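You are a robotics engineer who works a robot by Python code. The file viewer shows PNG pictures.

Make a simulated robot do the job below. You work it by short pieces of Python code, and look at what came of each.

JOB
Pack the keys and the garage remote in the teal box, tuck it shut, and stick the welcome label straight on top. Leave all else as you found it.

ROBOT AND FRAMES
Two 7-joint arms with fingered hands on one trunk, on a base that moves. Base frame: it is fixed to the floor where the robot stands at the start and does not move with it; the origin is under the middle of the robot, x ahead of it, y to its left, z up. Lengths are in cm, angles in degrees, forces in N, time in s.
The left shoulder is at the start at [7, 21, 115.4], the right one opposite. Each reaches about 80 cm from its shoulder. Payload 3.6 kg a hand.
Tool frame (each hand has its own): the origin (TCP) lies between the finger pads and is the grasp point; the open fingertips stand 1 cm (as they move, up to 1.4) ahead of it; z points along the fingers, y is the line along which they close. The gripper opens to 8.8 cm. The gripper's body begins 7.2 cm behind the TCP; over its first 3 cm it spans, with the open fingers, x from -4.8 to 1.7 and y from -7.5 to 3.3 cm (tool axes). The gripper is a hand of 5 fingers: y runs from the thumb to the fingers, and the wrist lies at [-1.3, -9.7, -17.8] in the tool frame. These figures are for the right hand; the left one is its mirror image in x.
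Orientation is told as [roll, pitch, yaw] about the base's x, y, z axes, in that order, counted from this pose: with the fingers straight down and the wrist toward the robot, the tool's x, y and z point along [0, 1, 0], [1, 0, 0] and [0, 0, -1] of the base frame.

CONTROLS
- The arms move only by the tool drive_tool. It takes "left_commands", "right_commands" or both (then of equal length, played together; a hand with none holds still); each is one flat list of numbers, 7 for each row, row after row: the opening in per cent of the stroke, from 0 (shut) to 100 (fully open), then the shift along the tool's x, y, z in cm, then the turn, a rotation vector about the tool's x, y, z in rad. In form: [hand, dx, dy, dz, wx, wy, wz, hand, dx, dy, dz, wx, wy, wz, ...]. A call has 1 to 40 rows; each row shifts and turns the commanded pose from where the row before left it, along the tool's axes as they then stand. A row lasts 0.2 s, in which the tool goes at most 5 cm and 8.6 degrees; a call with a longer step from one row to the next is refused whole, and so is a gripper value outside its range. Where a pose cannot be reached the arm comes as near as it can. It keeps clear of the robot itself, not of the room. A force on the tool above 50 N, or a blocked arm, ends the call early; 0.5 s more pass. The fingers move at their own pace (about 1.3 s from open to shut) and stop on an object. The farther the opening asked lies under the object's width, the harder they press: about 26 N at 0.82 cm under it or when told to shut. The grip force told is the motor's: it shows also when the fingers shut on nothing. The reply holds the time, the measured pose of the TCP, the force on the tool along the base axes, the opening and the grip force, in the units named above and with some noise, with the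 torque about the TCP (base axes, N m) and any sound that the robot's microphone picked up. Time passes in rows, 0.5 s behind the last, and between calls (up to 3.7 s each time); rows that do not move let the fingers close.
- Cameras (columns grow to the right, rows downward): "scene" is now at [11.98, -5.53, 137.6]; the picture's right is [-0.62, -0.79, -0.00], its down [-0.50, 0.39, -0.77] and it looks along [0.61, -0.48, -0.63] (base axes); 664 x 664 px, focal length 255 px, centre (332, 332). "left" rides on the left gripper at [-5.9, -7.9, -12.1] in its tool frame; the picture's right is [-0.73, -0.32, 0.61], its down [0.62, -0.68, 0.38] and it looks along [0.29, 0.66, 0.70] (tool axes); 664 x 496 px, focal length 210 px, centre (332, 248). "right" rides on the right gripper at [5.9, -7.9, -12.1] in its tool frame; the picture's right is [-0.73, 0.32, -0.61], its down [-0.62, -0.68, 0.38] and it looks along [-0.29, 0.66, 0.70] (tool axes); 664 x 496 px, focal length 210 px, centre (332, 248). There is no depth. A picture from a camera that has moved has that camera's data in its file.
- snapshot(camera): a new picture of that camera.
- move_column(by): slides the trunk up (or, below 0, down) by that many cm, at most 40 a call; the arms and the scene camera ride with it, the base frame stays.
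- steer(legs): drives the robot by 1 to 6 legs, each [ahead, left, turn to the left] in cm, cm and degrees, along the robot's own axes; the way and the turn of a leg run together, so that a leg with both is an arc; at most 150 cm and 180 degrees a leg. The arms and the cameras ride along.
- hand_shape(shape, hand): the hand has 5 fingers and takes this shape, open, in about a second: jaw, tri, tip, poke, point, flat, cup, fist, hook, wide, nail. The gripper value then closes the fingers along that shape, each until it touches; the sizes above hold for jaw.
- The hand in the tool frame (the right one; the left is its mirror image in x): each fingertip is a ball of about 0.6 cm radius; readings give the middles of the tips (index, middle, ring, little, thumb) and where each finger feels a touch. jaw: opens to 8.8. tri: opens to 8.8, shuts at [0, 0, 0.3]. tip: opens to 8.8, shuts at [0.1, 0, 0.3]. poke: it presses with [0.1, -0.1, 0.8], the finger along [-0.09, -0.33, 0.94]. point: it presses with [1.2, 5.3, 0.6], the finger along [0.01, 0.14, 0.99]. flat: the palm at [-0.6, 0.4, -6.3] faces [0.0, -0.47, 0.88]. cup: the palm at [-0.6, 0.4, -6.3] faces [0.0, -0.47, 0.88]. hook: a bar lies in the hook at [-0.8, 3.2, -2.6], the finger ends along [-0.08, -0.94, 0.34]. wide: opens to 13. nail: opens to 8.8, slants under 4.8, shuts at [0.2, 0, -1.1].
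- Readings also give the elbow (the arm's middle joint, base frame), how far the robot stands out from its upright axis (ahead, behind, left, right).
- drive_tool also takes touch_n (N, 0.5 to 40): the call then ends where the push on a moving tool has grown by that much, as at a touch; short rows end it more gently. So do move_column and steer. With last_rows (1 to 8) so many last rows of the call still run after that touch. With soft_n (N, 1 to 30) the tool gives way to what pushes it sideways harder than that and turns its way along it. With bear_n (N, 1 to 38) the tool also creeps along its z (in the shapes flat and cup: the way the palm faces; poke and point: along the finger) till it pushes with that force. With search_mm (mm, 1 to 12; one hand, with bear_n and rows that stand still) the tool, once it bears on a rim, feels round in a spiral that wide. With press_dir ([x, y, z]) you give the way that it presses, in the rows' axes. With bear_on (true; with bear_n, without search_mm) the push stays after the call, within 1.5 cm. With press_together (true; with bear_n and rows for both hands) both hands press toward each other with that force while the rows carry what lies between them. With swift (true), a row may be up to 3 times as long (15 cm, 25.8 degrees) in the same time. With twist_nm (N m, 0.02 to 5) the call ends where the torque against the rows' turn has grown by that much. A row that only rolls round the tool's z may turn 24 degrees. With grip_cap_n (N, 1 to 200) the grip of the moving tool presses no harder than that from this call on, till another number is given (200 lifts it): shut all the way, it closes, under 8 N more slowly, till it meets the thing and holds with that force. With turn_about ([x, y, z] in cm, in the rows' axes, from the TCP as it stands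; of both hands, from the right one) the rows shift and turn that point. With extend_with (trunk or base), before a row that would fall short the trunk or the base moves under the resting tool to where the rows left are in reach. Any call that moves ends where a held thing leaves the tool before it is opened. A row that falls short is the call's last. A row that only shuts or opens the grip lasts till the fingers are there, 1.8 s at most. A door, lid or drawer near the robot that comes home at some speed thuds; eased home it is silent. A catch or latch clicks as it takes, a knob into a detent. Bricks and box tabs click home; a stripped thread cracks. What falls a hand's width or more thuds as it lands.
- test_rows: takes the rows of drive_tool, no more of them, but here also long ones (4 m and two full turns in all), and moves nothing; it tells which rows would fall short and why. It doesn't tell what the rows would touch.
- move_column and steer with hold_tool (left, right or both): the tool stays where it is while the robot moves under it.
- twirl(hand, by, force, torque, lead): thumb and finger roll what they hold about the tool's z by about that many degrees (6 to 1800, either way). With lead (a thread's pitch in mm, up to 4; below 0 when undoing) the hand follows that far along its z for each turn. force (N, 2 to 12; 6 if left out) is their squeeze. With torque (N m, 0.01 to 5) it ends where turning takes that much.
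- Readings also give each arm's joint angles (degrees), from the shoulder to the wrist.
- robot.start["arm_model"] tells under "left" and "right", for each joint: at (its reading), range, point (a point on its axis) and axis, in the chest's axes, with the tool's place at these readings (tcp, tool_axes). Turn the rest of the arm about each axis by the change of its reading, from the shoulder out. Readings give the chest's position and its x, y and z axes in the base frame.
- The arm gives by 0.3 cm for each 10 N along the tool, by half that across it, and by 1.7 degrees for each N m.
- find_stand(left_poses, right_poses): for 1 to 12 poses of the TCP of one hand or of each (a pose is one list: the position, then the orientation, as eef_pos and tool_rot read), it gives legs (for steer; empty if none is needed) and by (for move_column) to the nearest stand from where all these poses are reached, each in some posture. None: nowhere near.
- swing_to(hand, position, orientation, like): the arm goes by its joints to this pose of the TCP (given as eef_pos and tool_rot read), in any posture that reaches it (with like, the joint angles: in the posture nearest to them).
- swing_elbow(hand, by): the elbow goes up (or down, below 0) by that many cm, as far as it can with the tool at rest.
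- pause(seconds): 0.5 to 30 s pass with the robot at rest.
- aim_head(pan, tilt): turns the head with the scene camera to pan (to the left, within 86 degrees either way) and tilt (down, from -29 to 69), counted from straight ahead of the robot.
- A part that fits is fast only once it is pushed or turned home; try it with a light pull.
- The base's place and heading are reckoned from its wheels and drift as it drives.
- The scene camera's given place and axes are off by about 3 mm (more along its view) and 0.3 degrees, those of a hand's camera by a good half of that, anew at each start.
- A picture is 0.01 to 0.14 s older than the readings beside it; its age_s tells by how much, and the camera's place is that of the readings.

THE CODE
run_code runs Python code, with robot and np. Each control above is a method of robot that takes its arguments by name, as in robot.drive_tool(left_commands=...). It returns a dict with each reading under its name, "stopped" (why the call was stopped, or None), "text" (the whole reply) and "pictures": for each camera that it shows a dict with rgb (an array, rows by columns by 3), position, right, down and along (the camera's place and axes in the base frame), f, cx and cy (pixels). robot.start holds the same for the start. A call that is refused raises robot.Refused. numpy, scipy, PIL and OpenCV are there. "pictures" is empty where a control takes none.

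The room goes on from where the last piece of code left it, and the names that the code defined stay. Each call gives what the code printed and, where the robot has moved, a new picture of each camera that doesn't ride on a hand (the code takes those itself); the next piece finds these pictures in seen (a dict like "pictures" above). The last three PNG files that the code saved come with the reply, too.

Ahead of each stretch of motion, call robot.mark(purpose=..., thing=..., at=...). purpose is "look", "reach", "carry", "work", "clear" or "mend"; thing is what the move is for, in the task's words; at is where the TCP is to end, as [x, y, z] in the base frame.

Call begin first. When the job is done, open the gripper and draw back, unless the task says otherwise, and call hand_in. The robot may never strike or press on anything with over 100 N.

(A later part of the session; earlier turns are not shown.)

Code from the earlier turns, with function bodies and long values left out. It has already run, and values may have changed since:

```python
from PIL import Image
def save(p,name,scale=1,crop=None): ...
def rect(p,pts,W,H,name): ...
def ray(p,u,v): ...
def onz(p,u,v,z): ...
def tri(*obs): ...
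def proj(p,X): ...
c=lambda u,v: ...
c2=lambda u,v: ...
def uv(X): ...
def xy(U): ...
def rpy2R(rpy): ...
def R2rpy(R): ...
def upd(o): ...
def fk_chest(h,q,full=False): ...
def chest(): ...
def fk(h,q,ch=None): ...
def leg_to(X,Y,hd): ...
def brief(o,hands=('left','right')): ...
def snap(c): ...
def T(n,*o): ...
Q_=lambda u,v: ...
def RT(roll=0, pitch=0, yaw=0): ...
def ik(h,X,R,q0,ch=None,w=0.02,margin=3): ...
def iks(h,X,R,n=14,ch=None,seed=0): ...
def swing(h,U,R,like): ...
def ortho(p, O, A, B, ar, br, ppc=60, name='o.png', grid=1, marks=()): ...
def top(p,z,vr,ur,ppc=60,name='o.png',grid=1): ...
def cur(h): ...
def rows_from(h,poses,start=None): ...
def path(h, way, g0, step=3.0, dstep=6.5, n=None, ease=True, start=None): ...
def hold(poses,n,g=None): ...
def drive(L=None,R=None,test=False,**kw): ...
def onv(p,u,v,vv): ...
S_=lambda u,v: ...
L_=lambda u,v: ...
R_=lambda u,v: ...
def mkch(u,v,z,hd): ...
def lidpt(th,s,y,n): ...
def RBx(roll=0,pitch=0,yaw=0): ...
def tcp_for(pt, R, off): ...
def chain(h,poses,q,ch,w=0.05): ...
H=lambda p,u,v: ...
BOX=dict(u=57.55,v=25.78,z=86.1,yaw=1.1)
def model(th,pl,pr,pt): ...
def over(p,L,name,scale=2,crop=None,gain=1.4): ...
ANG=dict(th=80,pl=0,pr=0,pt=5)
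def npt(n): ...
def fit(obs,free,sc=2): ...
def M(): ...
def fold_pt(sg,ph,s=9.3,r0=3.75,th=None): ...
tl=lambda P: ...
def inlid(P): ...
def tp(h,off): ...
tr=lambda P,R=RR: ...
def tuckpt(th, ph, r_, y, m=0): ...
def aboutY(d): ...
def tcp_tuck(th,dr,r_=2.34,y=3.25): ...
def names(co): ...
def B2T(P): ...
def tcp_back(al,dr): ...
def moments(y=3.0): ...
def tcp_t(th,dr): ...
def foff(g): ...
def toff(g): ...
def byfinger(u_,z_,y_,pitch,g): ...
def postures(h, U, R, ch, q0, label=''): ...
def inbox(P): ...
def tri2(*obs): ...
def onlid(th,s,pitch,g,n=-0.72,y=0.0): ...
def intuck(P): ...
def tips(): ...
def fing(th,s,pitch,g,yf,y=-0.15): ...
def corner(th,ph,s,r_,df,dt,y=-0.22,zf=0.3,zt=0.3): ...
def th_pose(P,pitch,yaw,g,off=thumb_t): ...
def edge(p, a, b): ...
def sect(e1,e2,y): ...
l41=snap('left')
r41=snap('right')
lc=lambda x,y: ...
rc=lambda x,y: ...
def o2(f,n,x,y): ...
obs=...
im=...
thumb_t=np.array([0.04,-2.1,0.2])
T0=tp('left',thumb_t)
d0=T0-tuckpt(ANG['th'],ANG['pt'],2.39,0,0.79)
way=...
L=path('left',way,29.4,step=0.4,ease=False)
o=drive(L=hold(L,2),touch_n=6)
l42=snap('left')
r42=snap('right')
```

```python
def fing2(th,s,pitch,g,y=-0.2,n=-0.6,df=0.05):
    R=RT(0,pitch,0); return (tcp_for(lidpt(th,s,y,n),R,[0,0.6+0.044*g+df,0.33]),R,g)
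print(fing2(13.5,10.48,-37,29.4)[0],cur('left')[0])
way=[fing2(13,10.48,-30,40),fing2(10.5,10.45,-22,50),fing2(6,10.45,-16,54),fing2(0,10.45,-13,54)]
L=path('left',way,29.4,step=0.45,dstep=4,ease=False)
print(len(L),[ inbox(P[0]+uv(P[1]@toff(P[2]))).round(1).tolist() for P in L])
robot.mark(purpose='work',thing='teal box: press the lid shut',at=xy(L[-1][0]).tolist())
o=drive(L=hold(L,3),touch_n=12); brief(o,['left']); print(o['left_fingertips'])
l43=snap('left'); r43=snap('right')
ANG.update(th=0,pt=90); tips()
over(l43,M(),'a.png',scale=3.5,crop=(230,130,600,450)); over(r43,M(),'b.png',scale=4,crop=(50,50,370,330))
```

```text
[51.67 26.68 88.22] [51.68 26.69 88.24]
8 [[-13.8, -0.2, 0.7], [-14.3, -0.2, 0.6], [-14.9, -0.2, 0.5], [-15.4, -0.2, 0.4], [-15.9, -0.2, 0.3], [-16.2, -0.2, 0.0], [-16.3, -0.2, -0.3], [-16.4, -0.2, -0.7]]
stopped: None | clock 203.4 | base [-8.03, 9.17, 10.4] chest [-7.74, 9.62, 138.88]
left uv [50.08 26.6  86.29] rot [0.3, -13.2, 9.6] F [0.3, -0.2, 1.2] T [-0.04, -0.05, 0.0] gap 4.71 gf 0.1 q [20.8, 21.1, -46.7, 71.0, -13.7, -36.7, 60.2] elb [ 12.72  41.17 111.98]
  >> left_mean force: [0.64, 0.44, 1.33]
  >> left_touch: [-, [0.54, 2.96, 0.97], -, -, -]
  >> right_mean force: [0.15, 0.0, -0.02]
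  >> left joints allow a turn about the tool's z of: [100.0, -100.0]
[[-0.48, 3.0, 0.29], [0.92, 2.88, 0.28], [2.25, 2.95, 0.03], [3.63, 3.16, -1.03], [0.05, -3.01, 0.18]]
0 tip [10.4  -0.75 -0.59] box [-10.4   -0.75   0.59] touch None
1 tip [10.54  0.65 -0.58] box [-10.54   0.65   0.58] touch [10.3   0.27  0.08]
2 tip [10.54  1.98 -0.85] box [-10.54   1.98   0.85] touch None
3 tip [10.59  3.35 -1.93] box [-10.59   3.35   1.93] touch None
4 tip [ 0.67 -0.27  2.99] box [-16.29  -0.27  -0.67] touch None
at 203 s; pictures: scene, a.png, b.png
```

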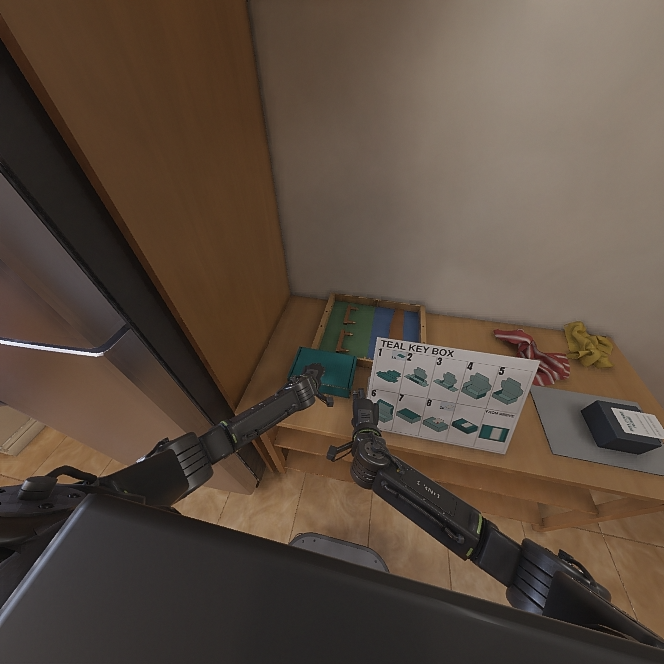

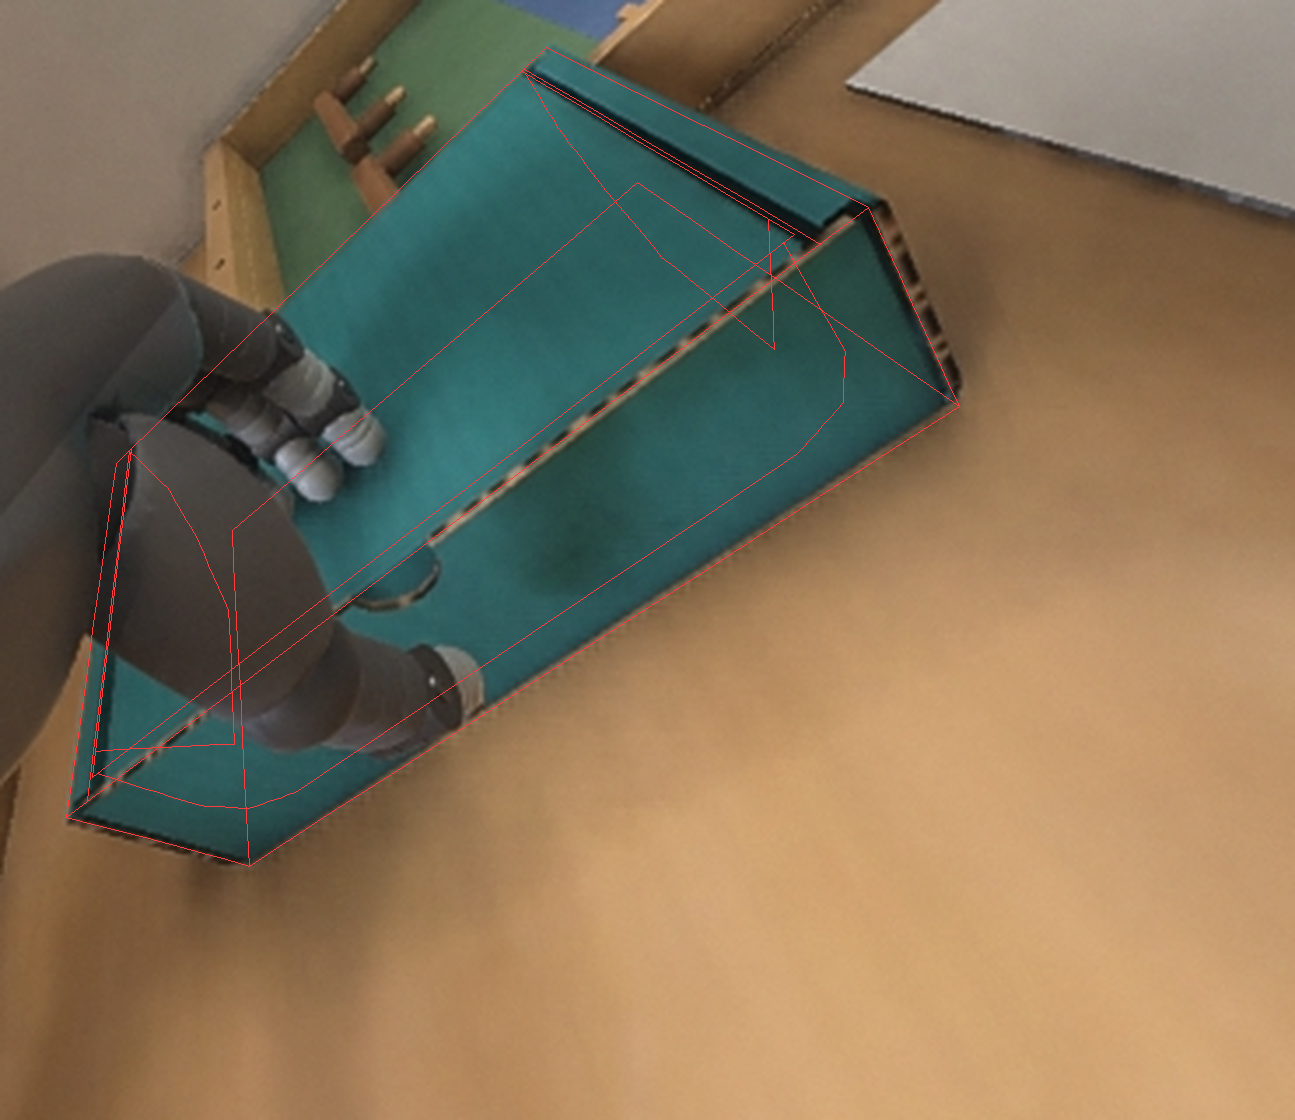

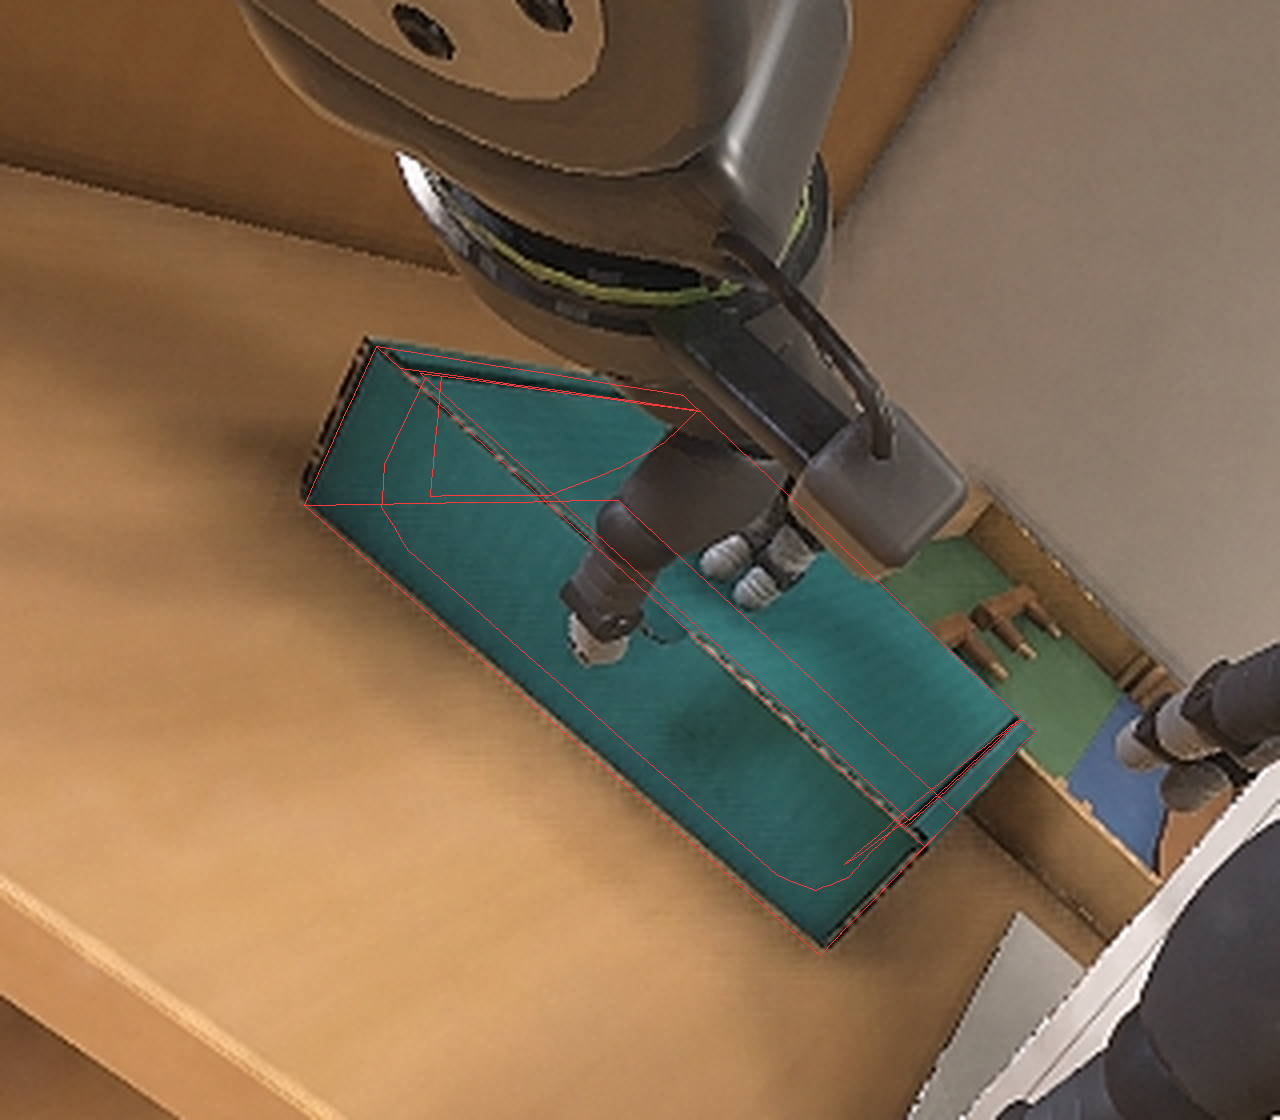

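```python
Ua,Ra=cur('left'); dn=(Ra.T@np.array([0,0,-1.])).tolist()
L=[(Ua,Ra,54)]*3+path('left',[(Ua+np.array([-5.9,-0.3,0]),Ra,54)],54,step=0.8)
L=hold(L,3)
robot.mark(purpose='work',thing='teal box: press the lid home and slide it back to its place',at=xy(L[-1][0]).tolist())
o=drive(L=L,bear_n=5,press_dir=dn); brief(o,['left']); print(o['left_fingertips'])
l44=snap('left'); r44=snap('right')
BOX.update(u=57.6,v=26.5); tips()
over(l44,M(),'a.png',scale=3.5,crop=(230,130,600,450)); over(r44,M(),'b.png',scale=4,crop=(50,70,370,350))
```

```text
stopped: None | clock 207.2 | base [-8.03, 9.17, 10.4] chest [-7.79, 9.61, 138.89]
left uv [44.24 26.33 85.62] rot [0.3, -13.3, 9.5] F [1.5, 1.0, 4.8] T [0.03, -0.14, 0.02] gap 4.72 gf 0.0 q [10.8, 24.4, -44.6, 82.7, -19.6, -40.3, 62.8] elb [  7.9   42.44 110.87]
  >> left_mean force: [1.14, 0.67, 4.39]
  >> left_touch: [[-0.86, 3.21, 0.68], [1.36, 2.88, 0.47], [1.97, 3.12, 0.57], -, -]
  >> right_mean force: [-0.06, -0.01, 0.3]
  >> left joints allow a turn about the tool's z of: [250.0, -60.0]
[[-0.5, 3.15, 0.36], [0.92, 2.77, 0.34], [2.32, 3.09, -0.02], [3.63, 3.16, -1.03], [0.05, -3.01, 0.18]]
0 tip [10.2  -0.73  0.11] box [-10.2   -0.73  -0.11] touch [10.07 -1.08  0.41]
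1 tip [10.59  0.69  0.17] box [-10.59   0.69  -0.17] touch [10.46  1.13  0.27]
2 tip [10.37  2.09 -0.26] box [-10.37   2.09   0.26] touch [10.2   1.74  0.31]
3 tip [10.54  3.39 -1.27] box [-10.54   3.39   1.27] touch None
4 tip [ 1.35 -0.21  2.94] box [-16.24  -0.21  -1.35] touch None
at 207 s; pictures: scene, a.png, b.png
```

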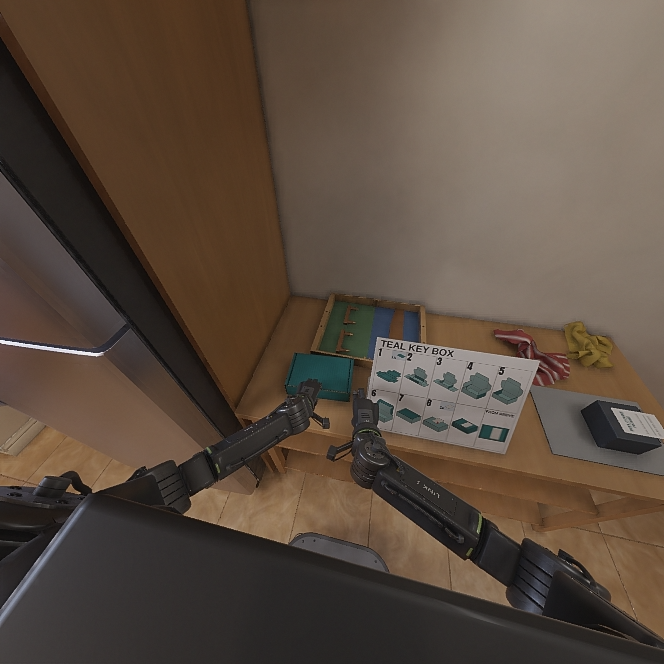

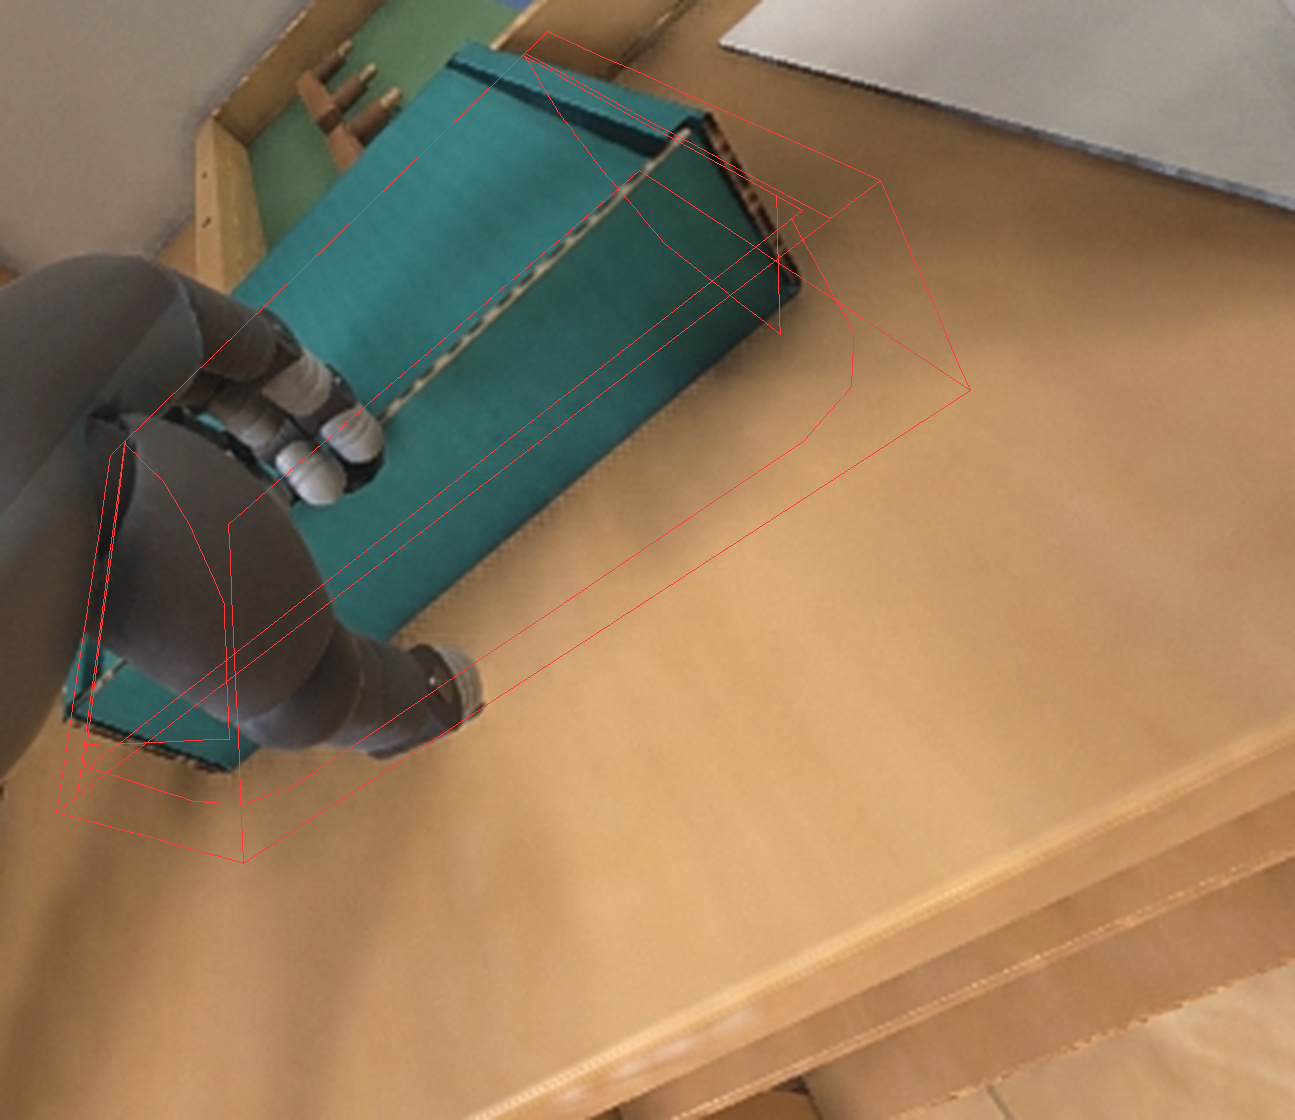

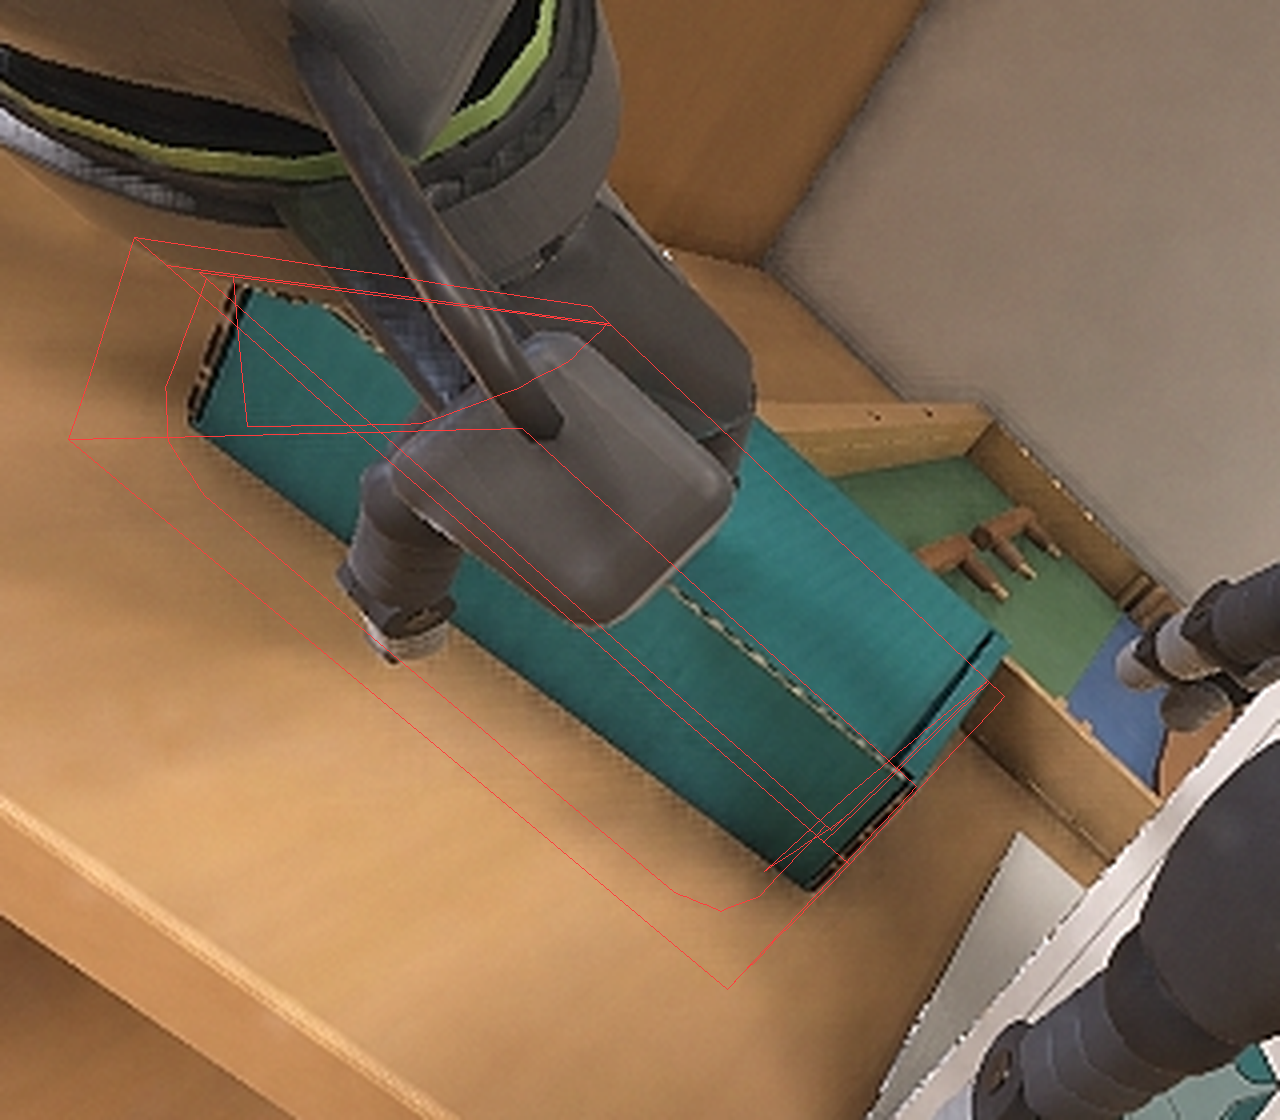

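```python
Ua,Ra=cur('left')
L=path('left',[(Ua+np.array([-0.3,0,2.5]),Ra,54),(np.array([39.0,30,97.0]),RT(0,-24,0),60)],54,step=2.0)
t_=drive(L=L,test=True); print(t_['text'])
robot.mark(purpose='clear',thing='teal box',at=xy(L[-1][0]).tolist())
o=drive(L=L); brief(o,['left'])
l45=snap('left'); r45=snap('right'); s45=snap('scene')
save(l45,'a.png',3.5,crop=(280,160,620,450)); save(r45,'b.png',4,crop=(50,70,370,350)); save(s45,'c.png',10,crop=(275,335,375,415))
```

```text
every row is in reach
left fingertips at the last pose, as now bent (base frame): [[36.6, 36.1, 97.9], [36.1, 37.4, 97.8], [36.0, 38.8, 98.2], [35.5, 40.1, 99.1], [31.0, 35.6, 95.6]]
stopped: None | clock 209.6 | base [-8.03, 9.17, 10.4] chest [-7.71, 9.7, 138.97]
left uv [38.97 29.99 96.91] rot [-0.4, -23.4, 9.4] F [-0.5, -0.8, -0.9] T [0.03, 0.02, -0.01] gap 5.16 gf 0.1 q [-4.0, 39.8, -37.0, 115.2, -25.1, -47.7, 66.6] elb [  0.97  50.06 114.26]
  >> left joints allow a turn about the tool's z of: [90.0, -70.0]
at 210 s; pictures: scene, a.png, b.png, c.png
```

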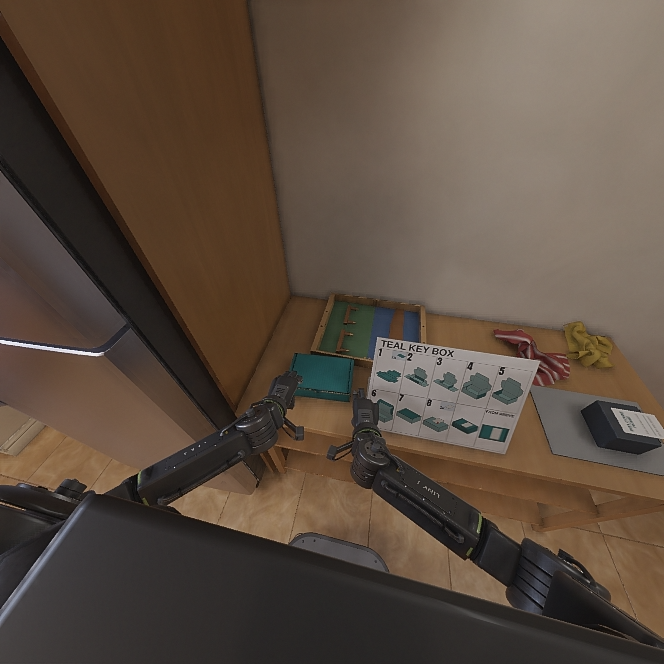

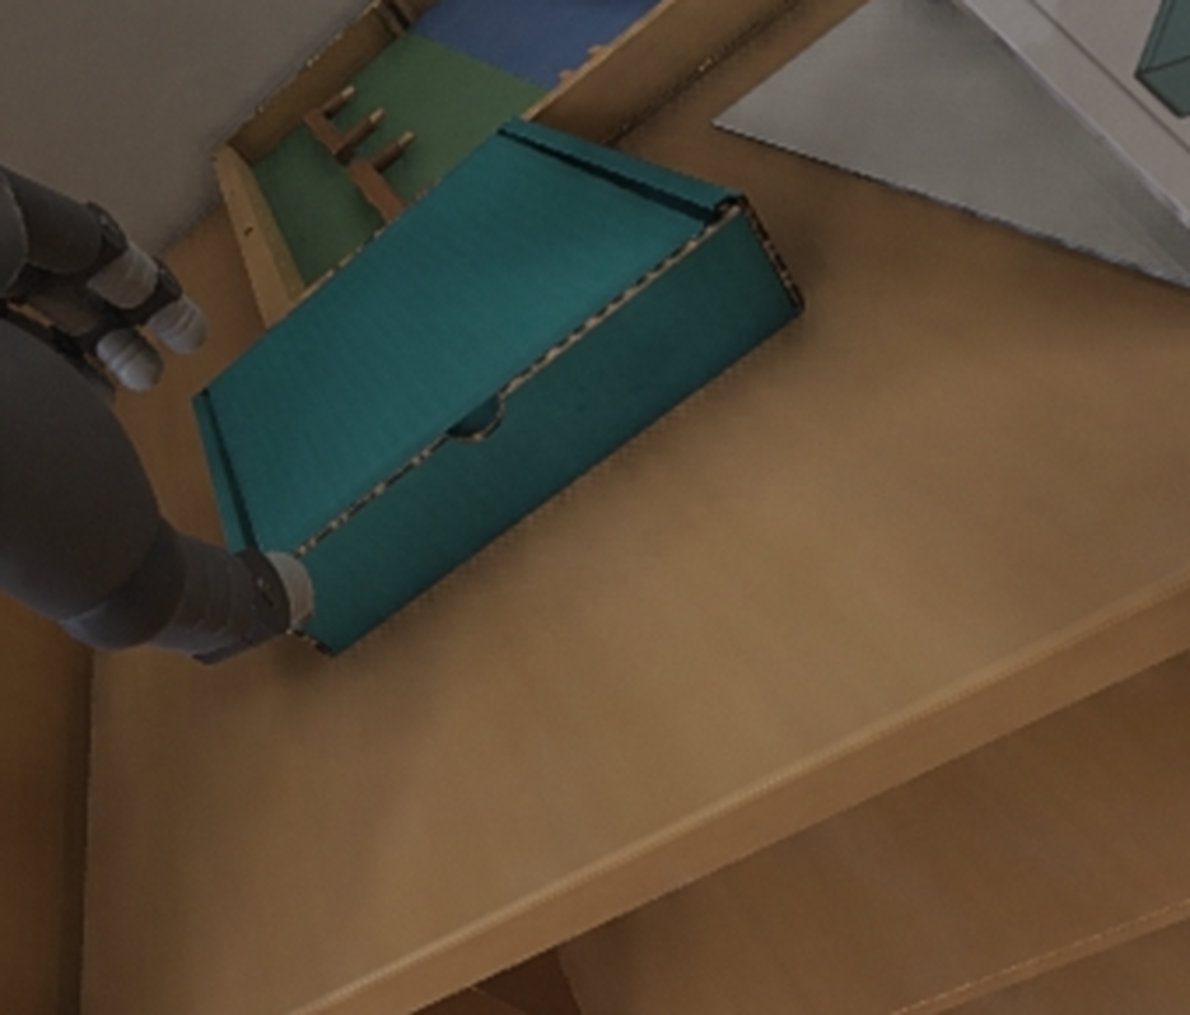

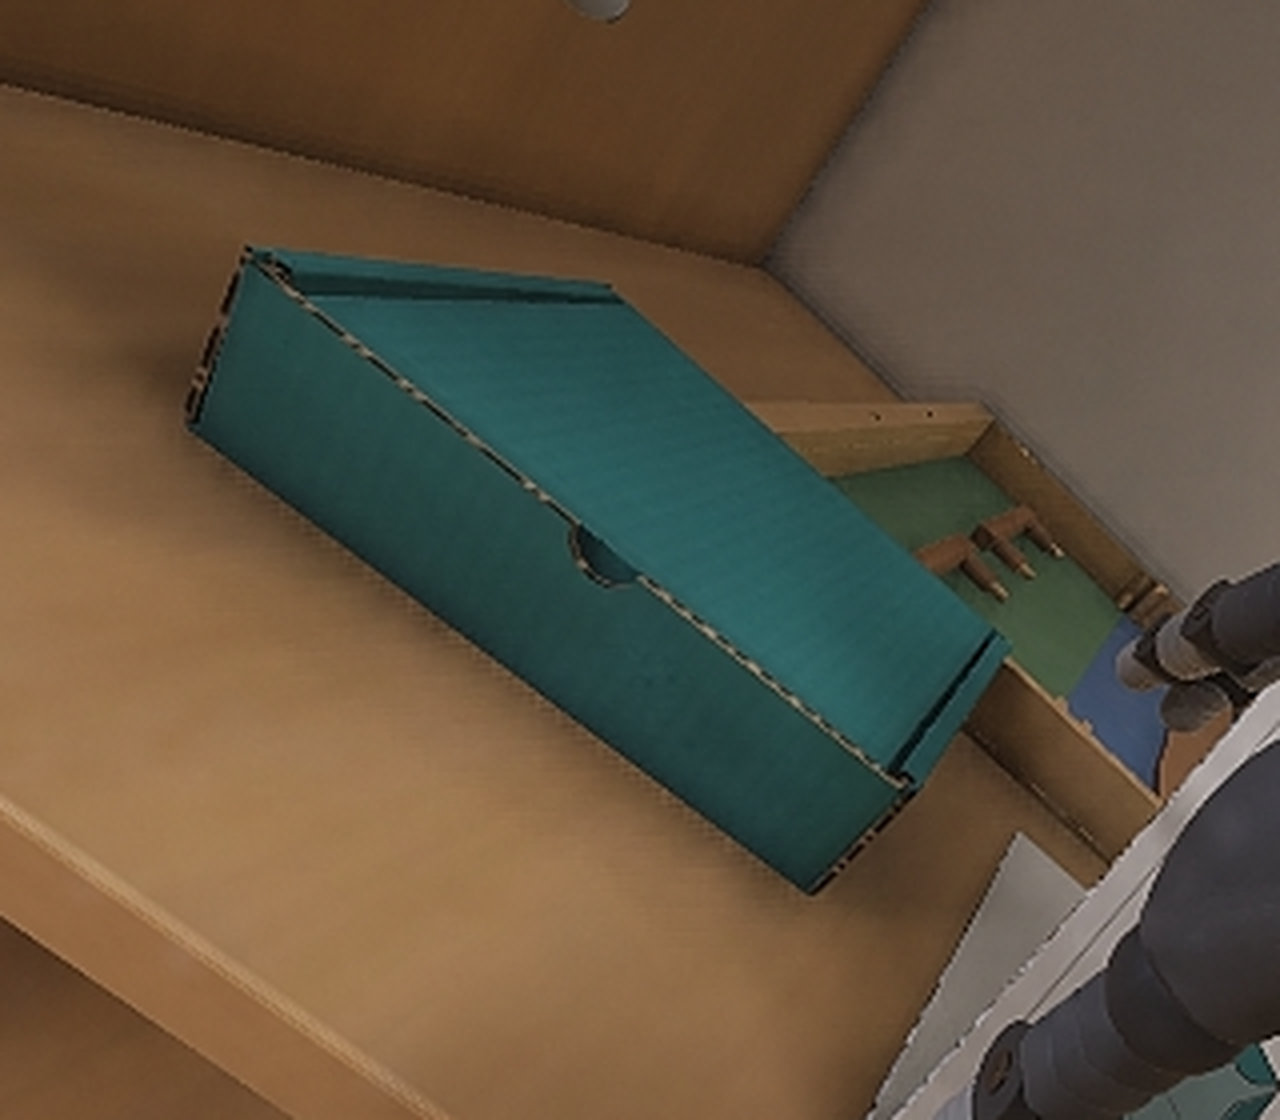

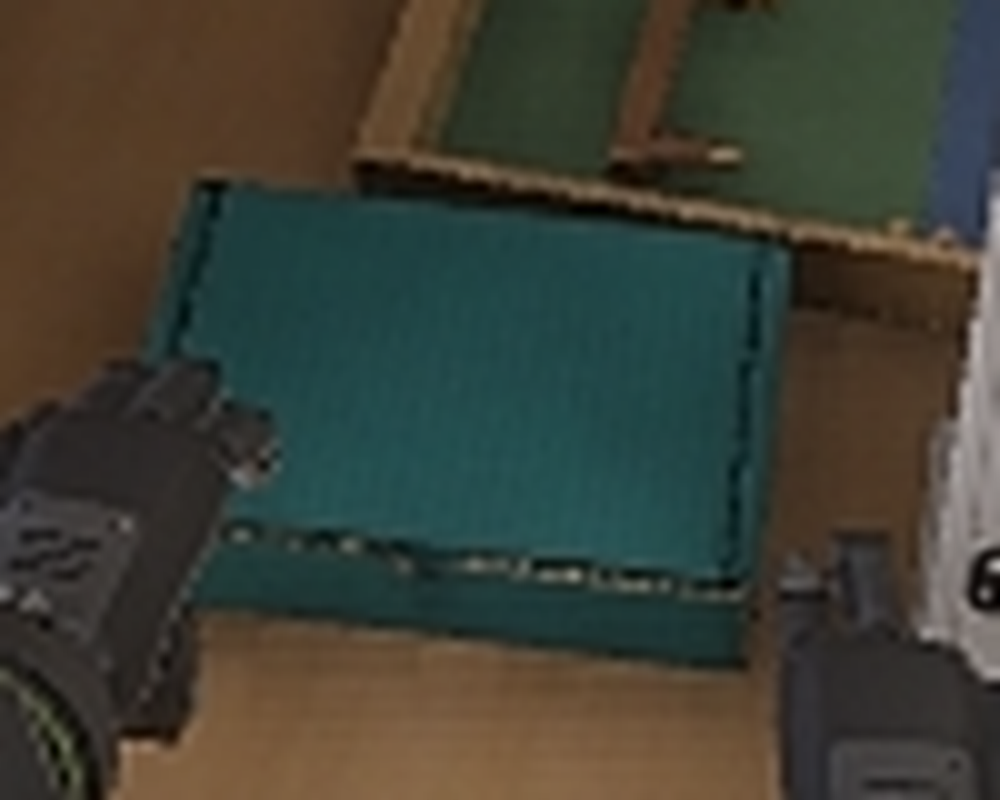

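```python
lc=lambda x,y:(l45,280+x/3.5,160+y/3.5); rc=lambda x,y:(r45,50+x/4,70+y/4); sc_=lambda x,y:(s45,275+x/10,335+y/10)
obs=[o2(rc,'FLt',245,247),o2(rc,'FLb',186,427),o2(rc,'FRt',918,785),o2(rc,'FRb',813,895),o2(rc,'BRt',1010,645),o2(rc,'BLt',610,284),
o2(lc,'BLt',192,399),o2(lc,'BRt',518,117),o2(lc,'FRt',745,195),o2(lc,'FRb',805,308),o2(lc,'FLb',331,657),
o2(sc_,'BLt',195,180),o2(sc_,'BRt',792,248),o2(sc_,'FRb',747,668)]
fit(obs,['u','v','yaw'])
save(s45,'a.png',8,crop=(365,330,550,460)); save(s45,'b.png',9,crop=(524,370,664,490))
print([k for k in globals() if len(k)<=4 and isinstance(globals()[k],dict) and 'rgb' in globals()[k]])
```

```text
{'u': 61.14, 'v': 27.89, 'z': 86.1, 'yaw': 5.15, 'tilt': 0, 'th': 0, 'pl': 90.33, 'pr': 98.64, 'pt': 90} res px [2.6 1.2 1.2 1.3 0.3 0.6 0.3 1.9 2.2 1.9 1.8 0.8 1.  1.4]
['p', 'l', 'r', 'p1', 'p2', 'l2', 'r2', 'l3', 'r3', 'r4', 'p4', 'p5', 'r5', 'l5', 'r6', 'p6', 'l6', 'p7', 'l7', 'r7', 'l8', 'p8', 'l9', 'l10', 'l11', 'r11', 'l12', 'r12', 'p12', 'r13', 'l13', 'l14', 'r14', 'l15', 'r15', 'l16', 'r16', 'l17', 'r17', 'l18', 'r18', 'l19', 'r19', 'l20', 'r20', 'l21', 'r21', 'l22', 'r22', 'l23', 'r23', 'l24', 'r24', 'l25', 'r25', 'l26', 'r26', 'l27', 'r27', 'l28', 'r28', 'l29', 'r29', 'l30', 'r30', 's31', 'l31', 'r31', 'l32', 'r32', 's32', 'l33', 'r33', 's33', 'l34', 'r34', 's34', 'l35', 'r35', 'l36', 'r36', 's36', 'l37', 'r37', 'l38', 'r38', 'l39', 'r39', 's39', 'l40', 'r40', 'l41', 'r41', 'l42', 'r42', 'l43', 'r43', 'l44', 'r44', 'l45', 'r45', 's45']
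at 210 s; pictures: a.png, b.png
```

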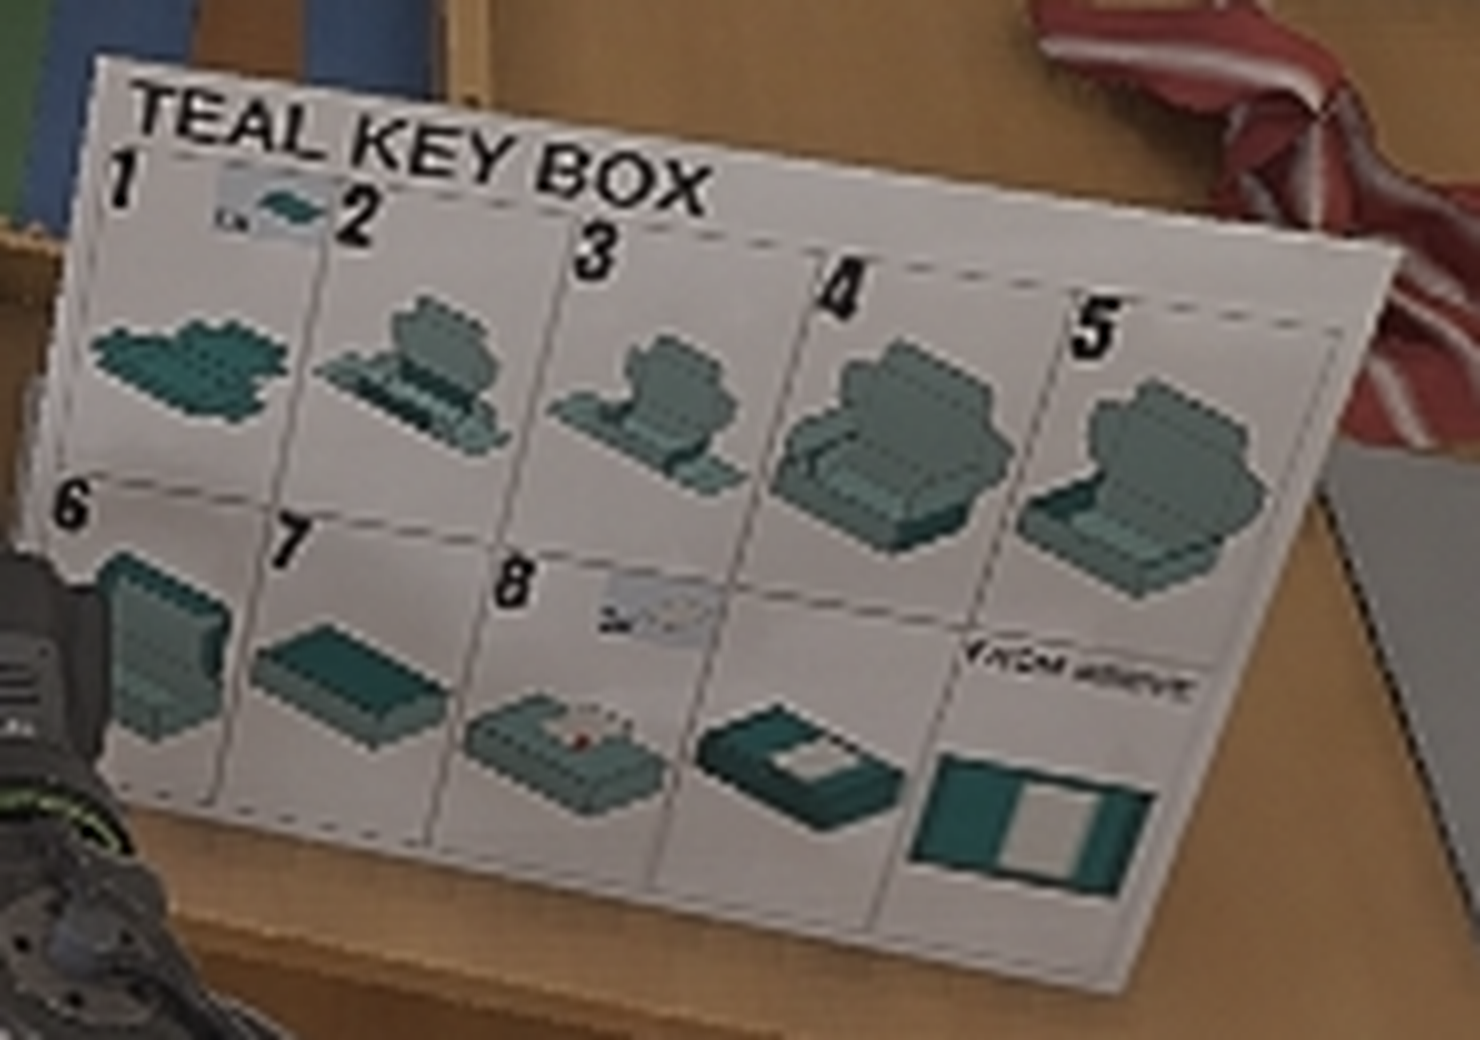

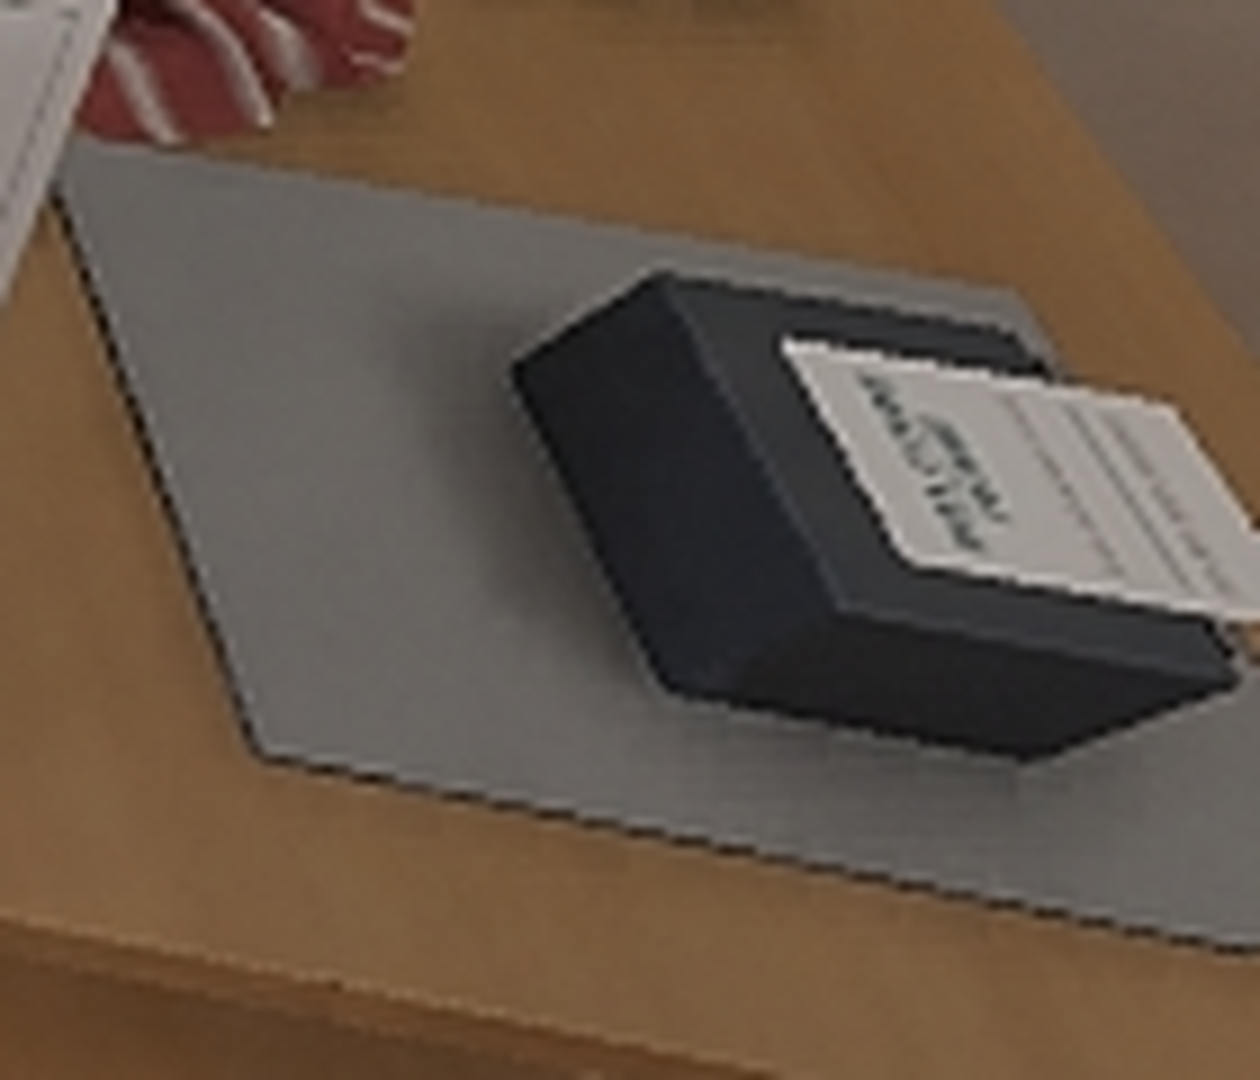

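```python
Xl=xy([55,-70,88.]); res=[]
for k,p_ in list(globals().items()):
    if isinstance(p_,dict) and 'rgb' in p_ and 'position' in p_:
        d=Xl-np.array(p_['position'])
        if d@np.array(p_['along'])>2:
            q=proj(p_,Xl); h_,w_=np.asarray(p_['rgb']).shape[:2]
            if 0<q[0]<w_ and 0<q[1]<h_: res.append((round(float(np.linalg.norm(d))),k,q.round(0).tolist(),uv(np.array(p_['position'])).round(0).tolist()))
res.sort(); print(*res[:12],sep='\n')
for (d,k,q,_),nm in zip(res[:3],'abc'): save(globals()[k],nm+'.png',2)
```

```text
(11, 'r4', [207.0, 220.0], [50.0, -72.0, 97.0])
(13, 'r3', [105.0, 179.0], [50.0, -76.0, 99.0])
(15, 'r6', [234.0, 95.0], [44.0, -76.0, 96.0])
(18, 'r5', [242.0, 197.0], [42.0, -73.0, 100.0])
(19, 'l3', [634.0, 90.0], [48.0, -58.0, 101.0])
(22, 'l5', [568.0, 75.0], [42.0, -57.0, 100.0])
(22, 'l6', [569.0, 75.0], [42.0, -57.0, 100.0])
(44, 'l2', [442.0, 328.0], [47.0, -76.0, 131.0])
(52, 'r2', [134.0, 64.0], [25.0, -100.0, 118.0])
(56, 'r', [375.0, 230.0], [16.0, -42.0, 118.0])
(63, 'p2', [368.0, 332.0], [15.0, -61.0, 136.0])
(73, 'p4', [364.0, 360.0], [15.0, -61.0, 148.0])
at 210 s; pictures: a.png, b.png, c.png
```

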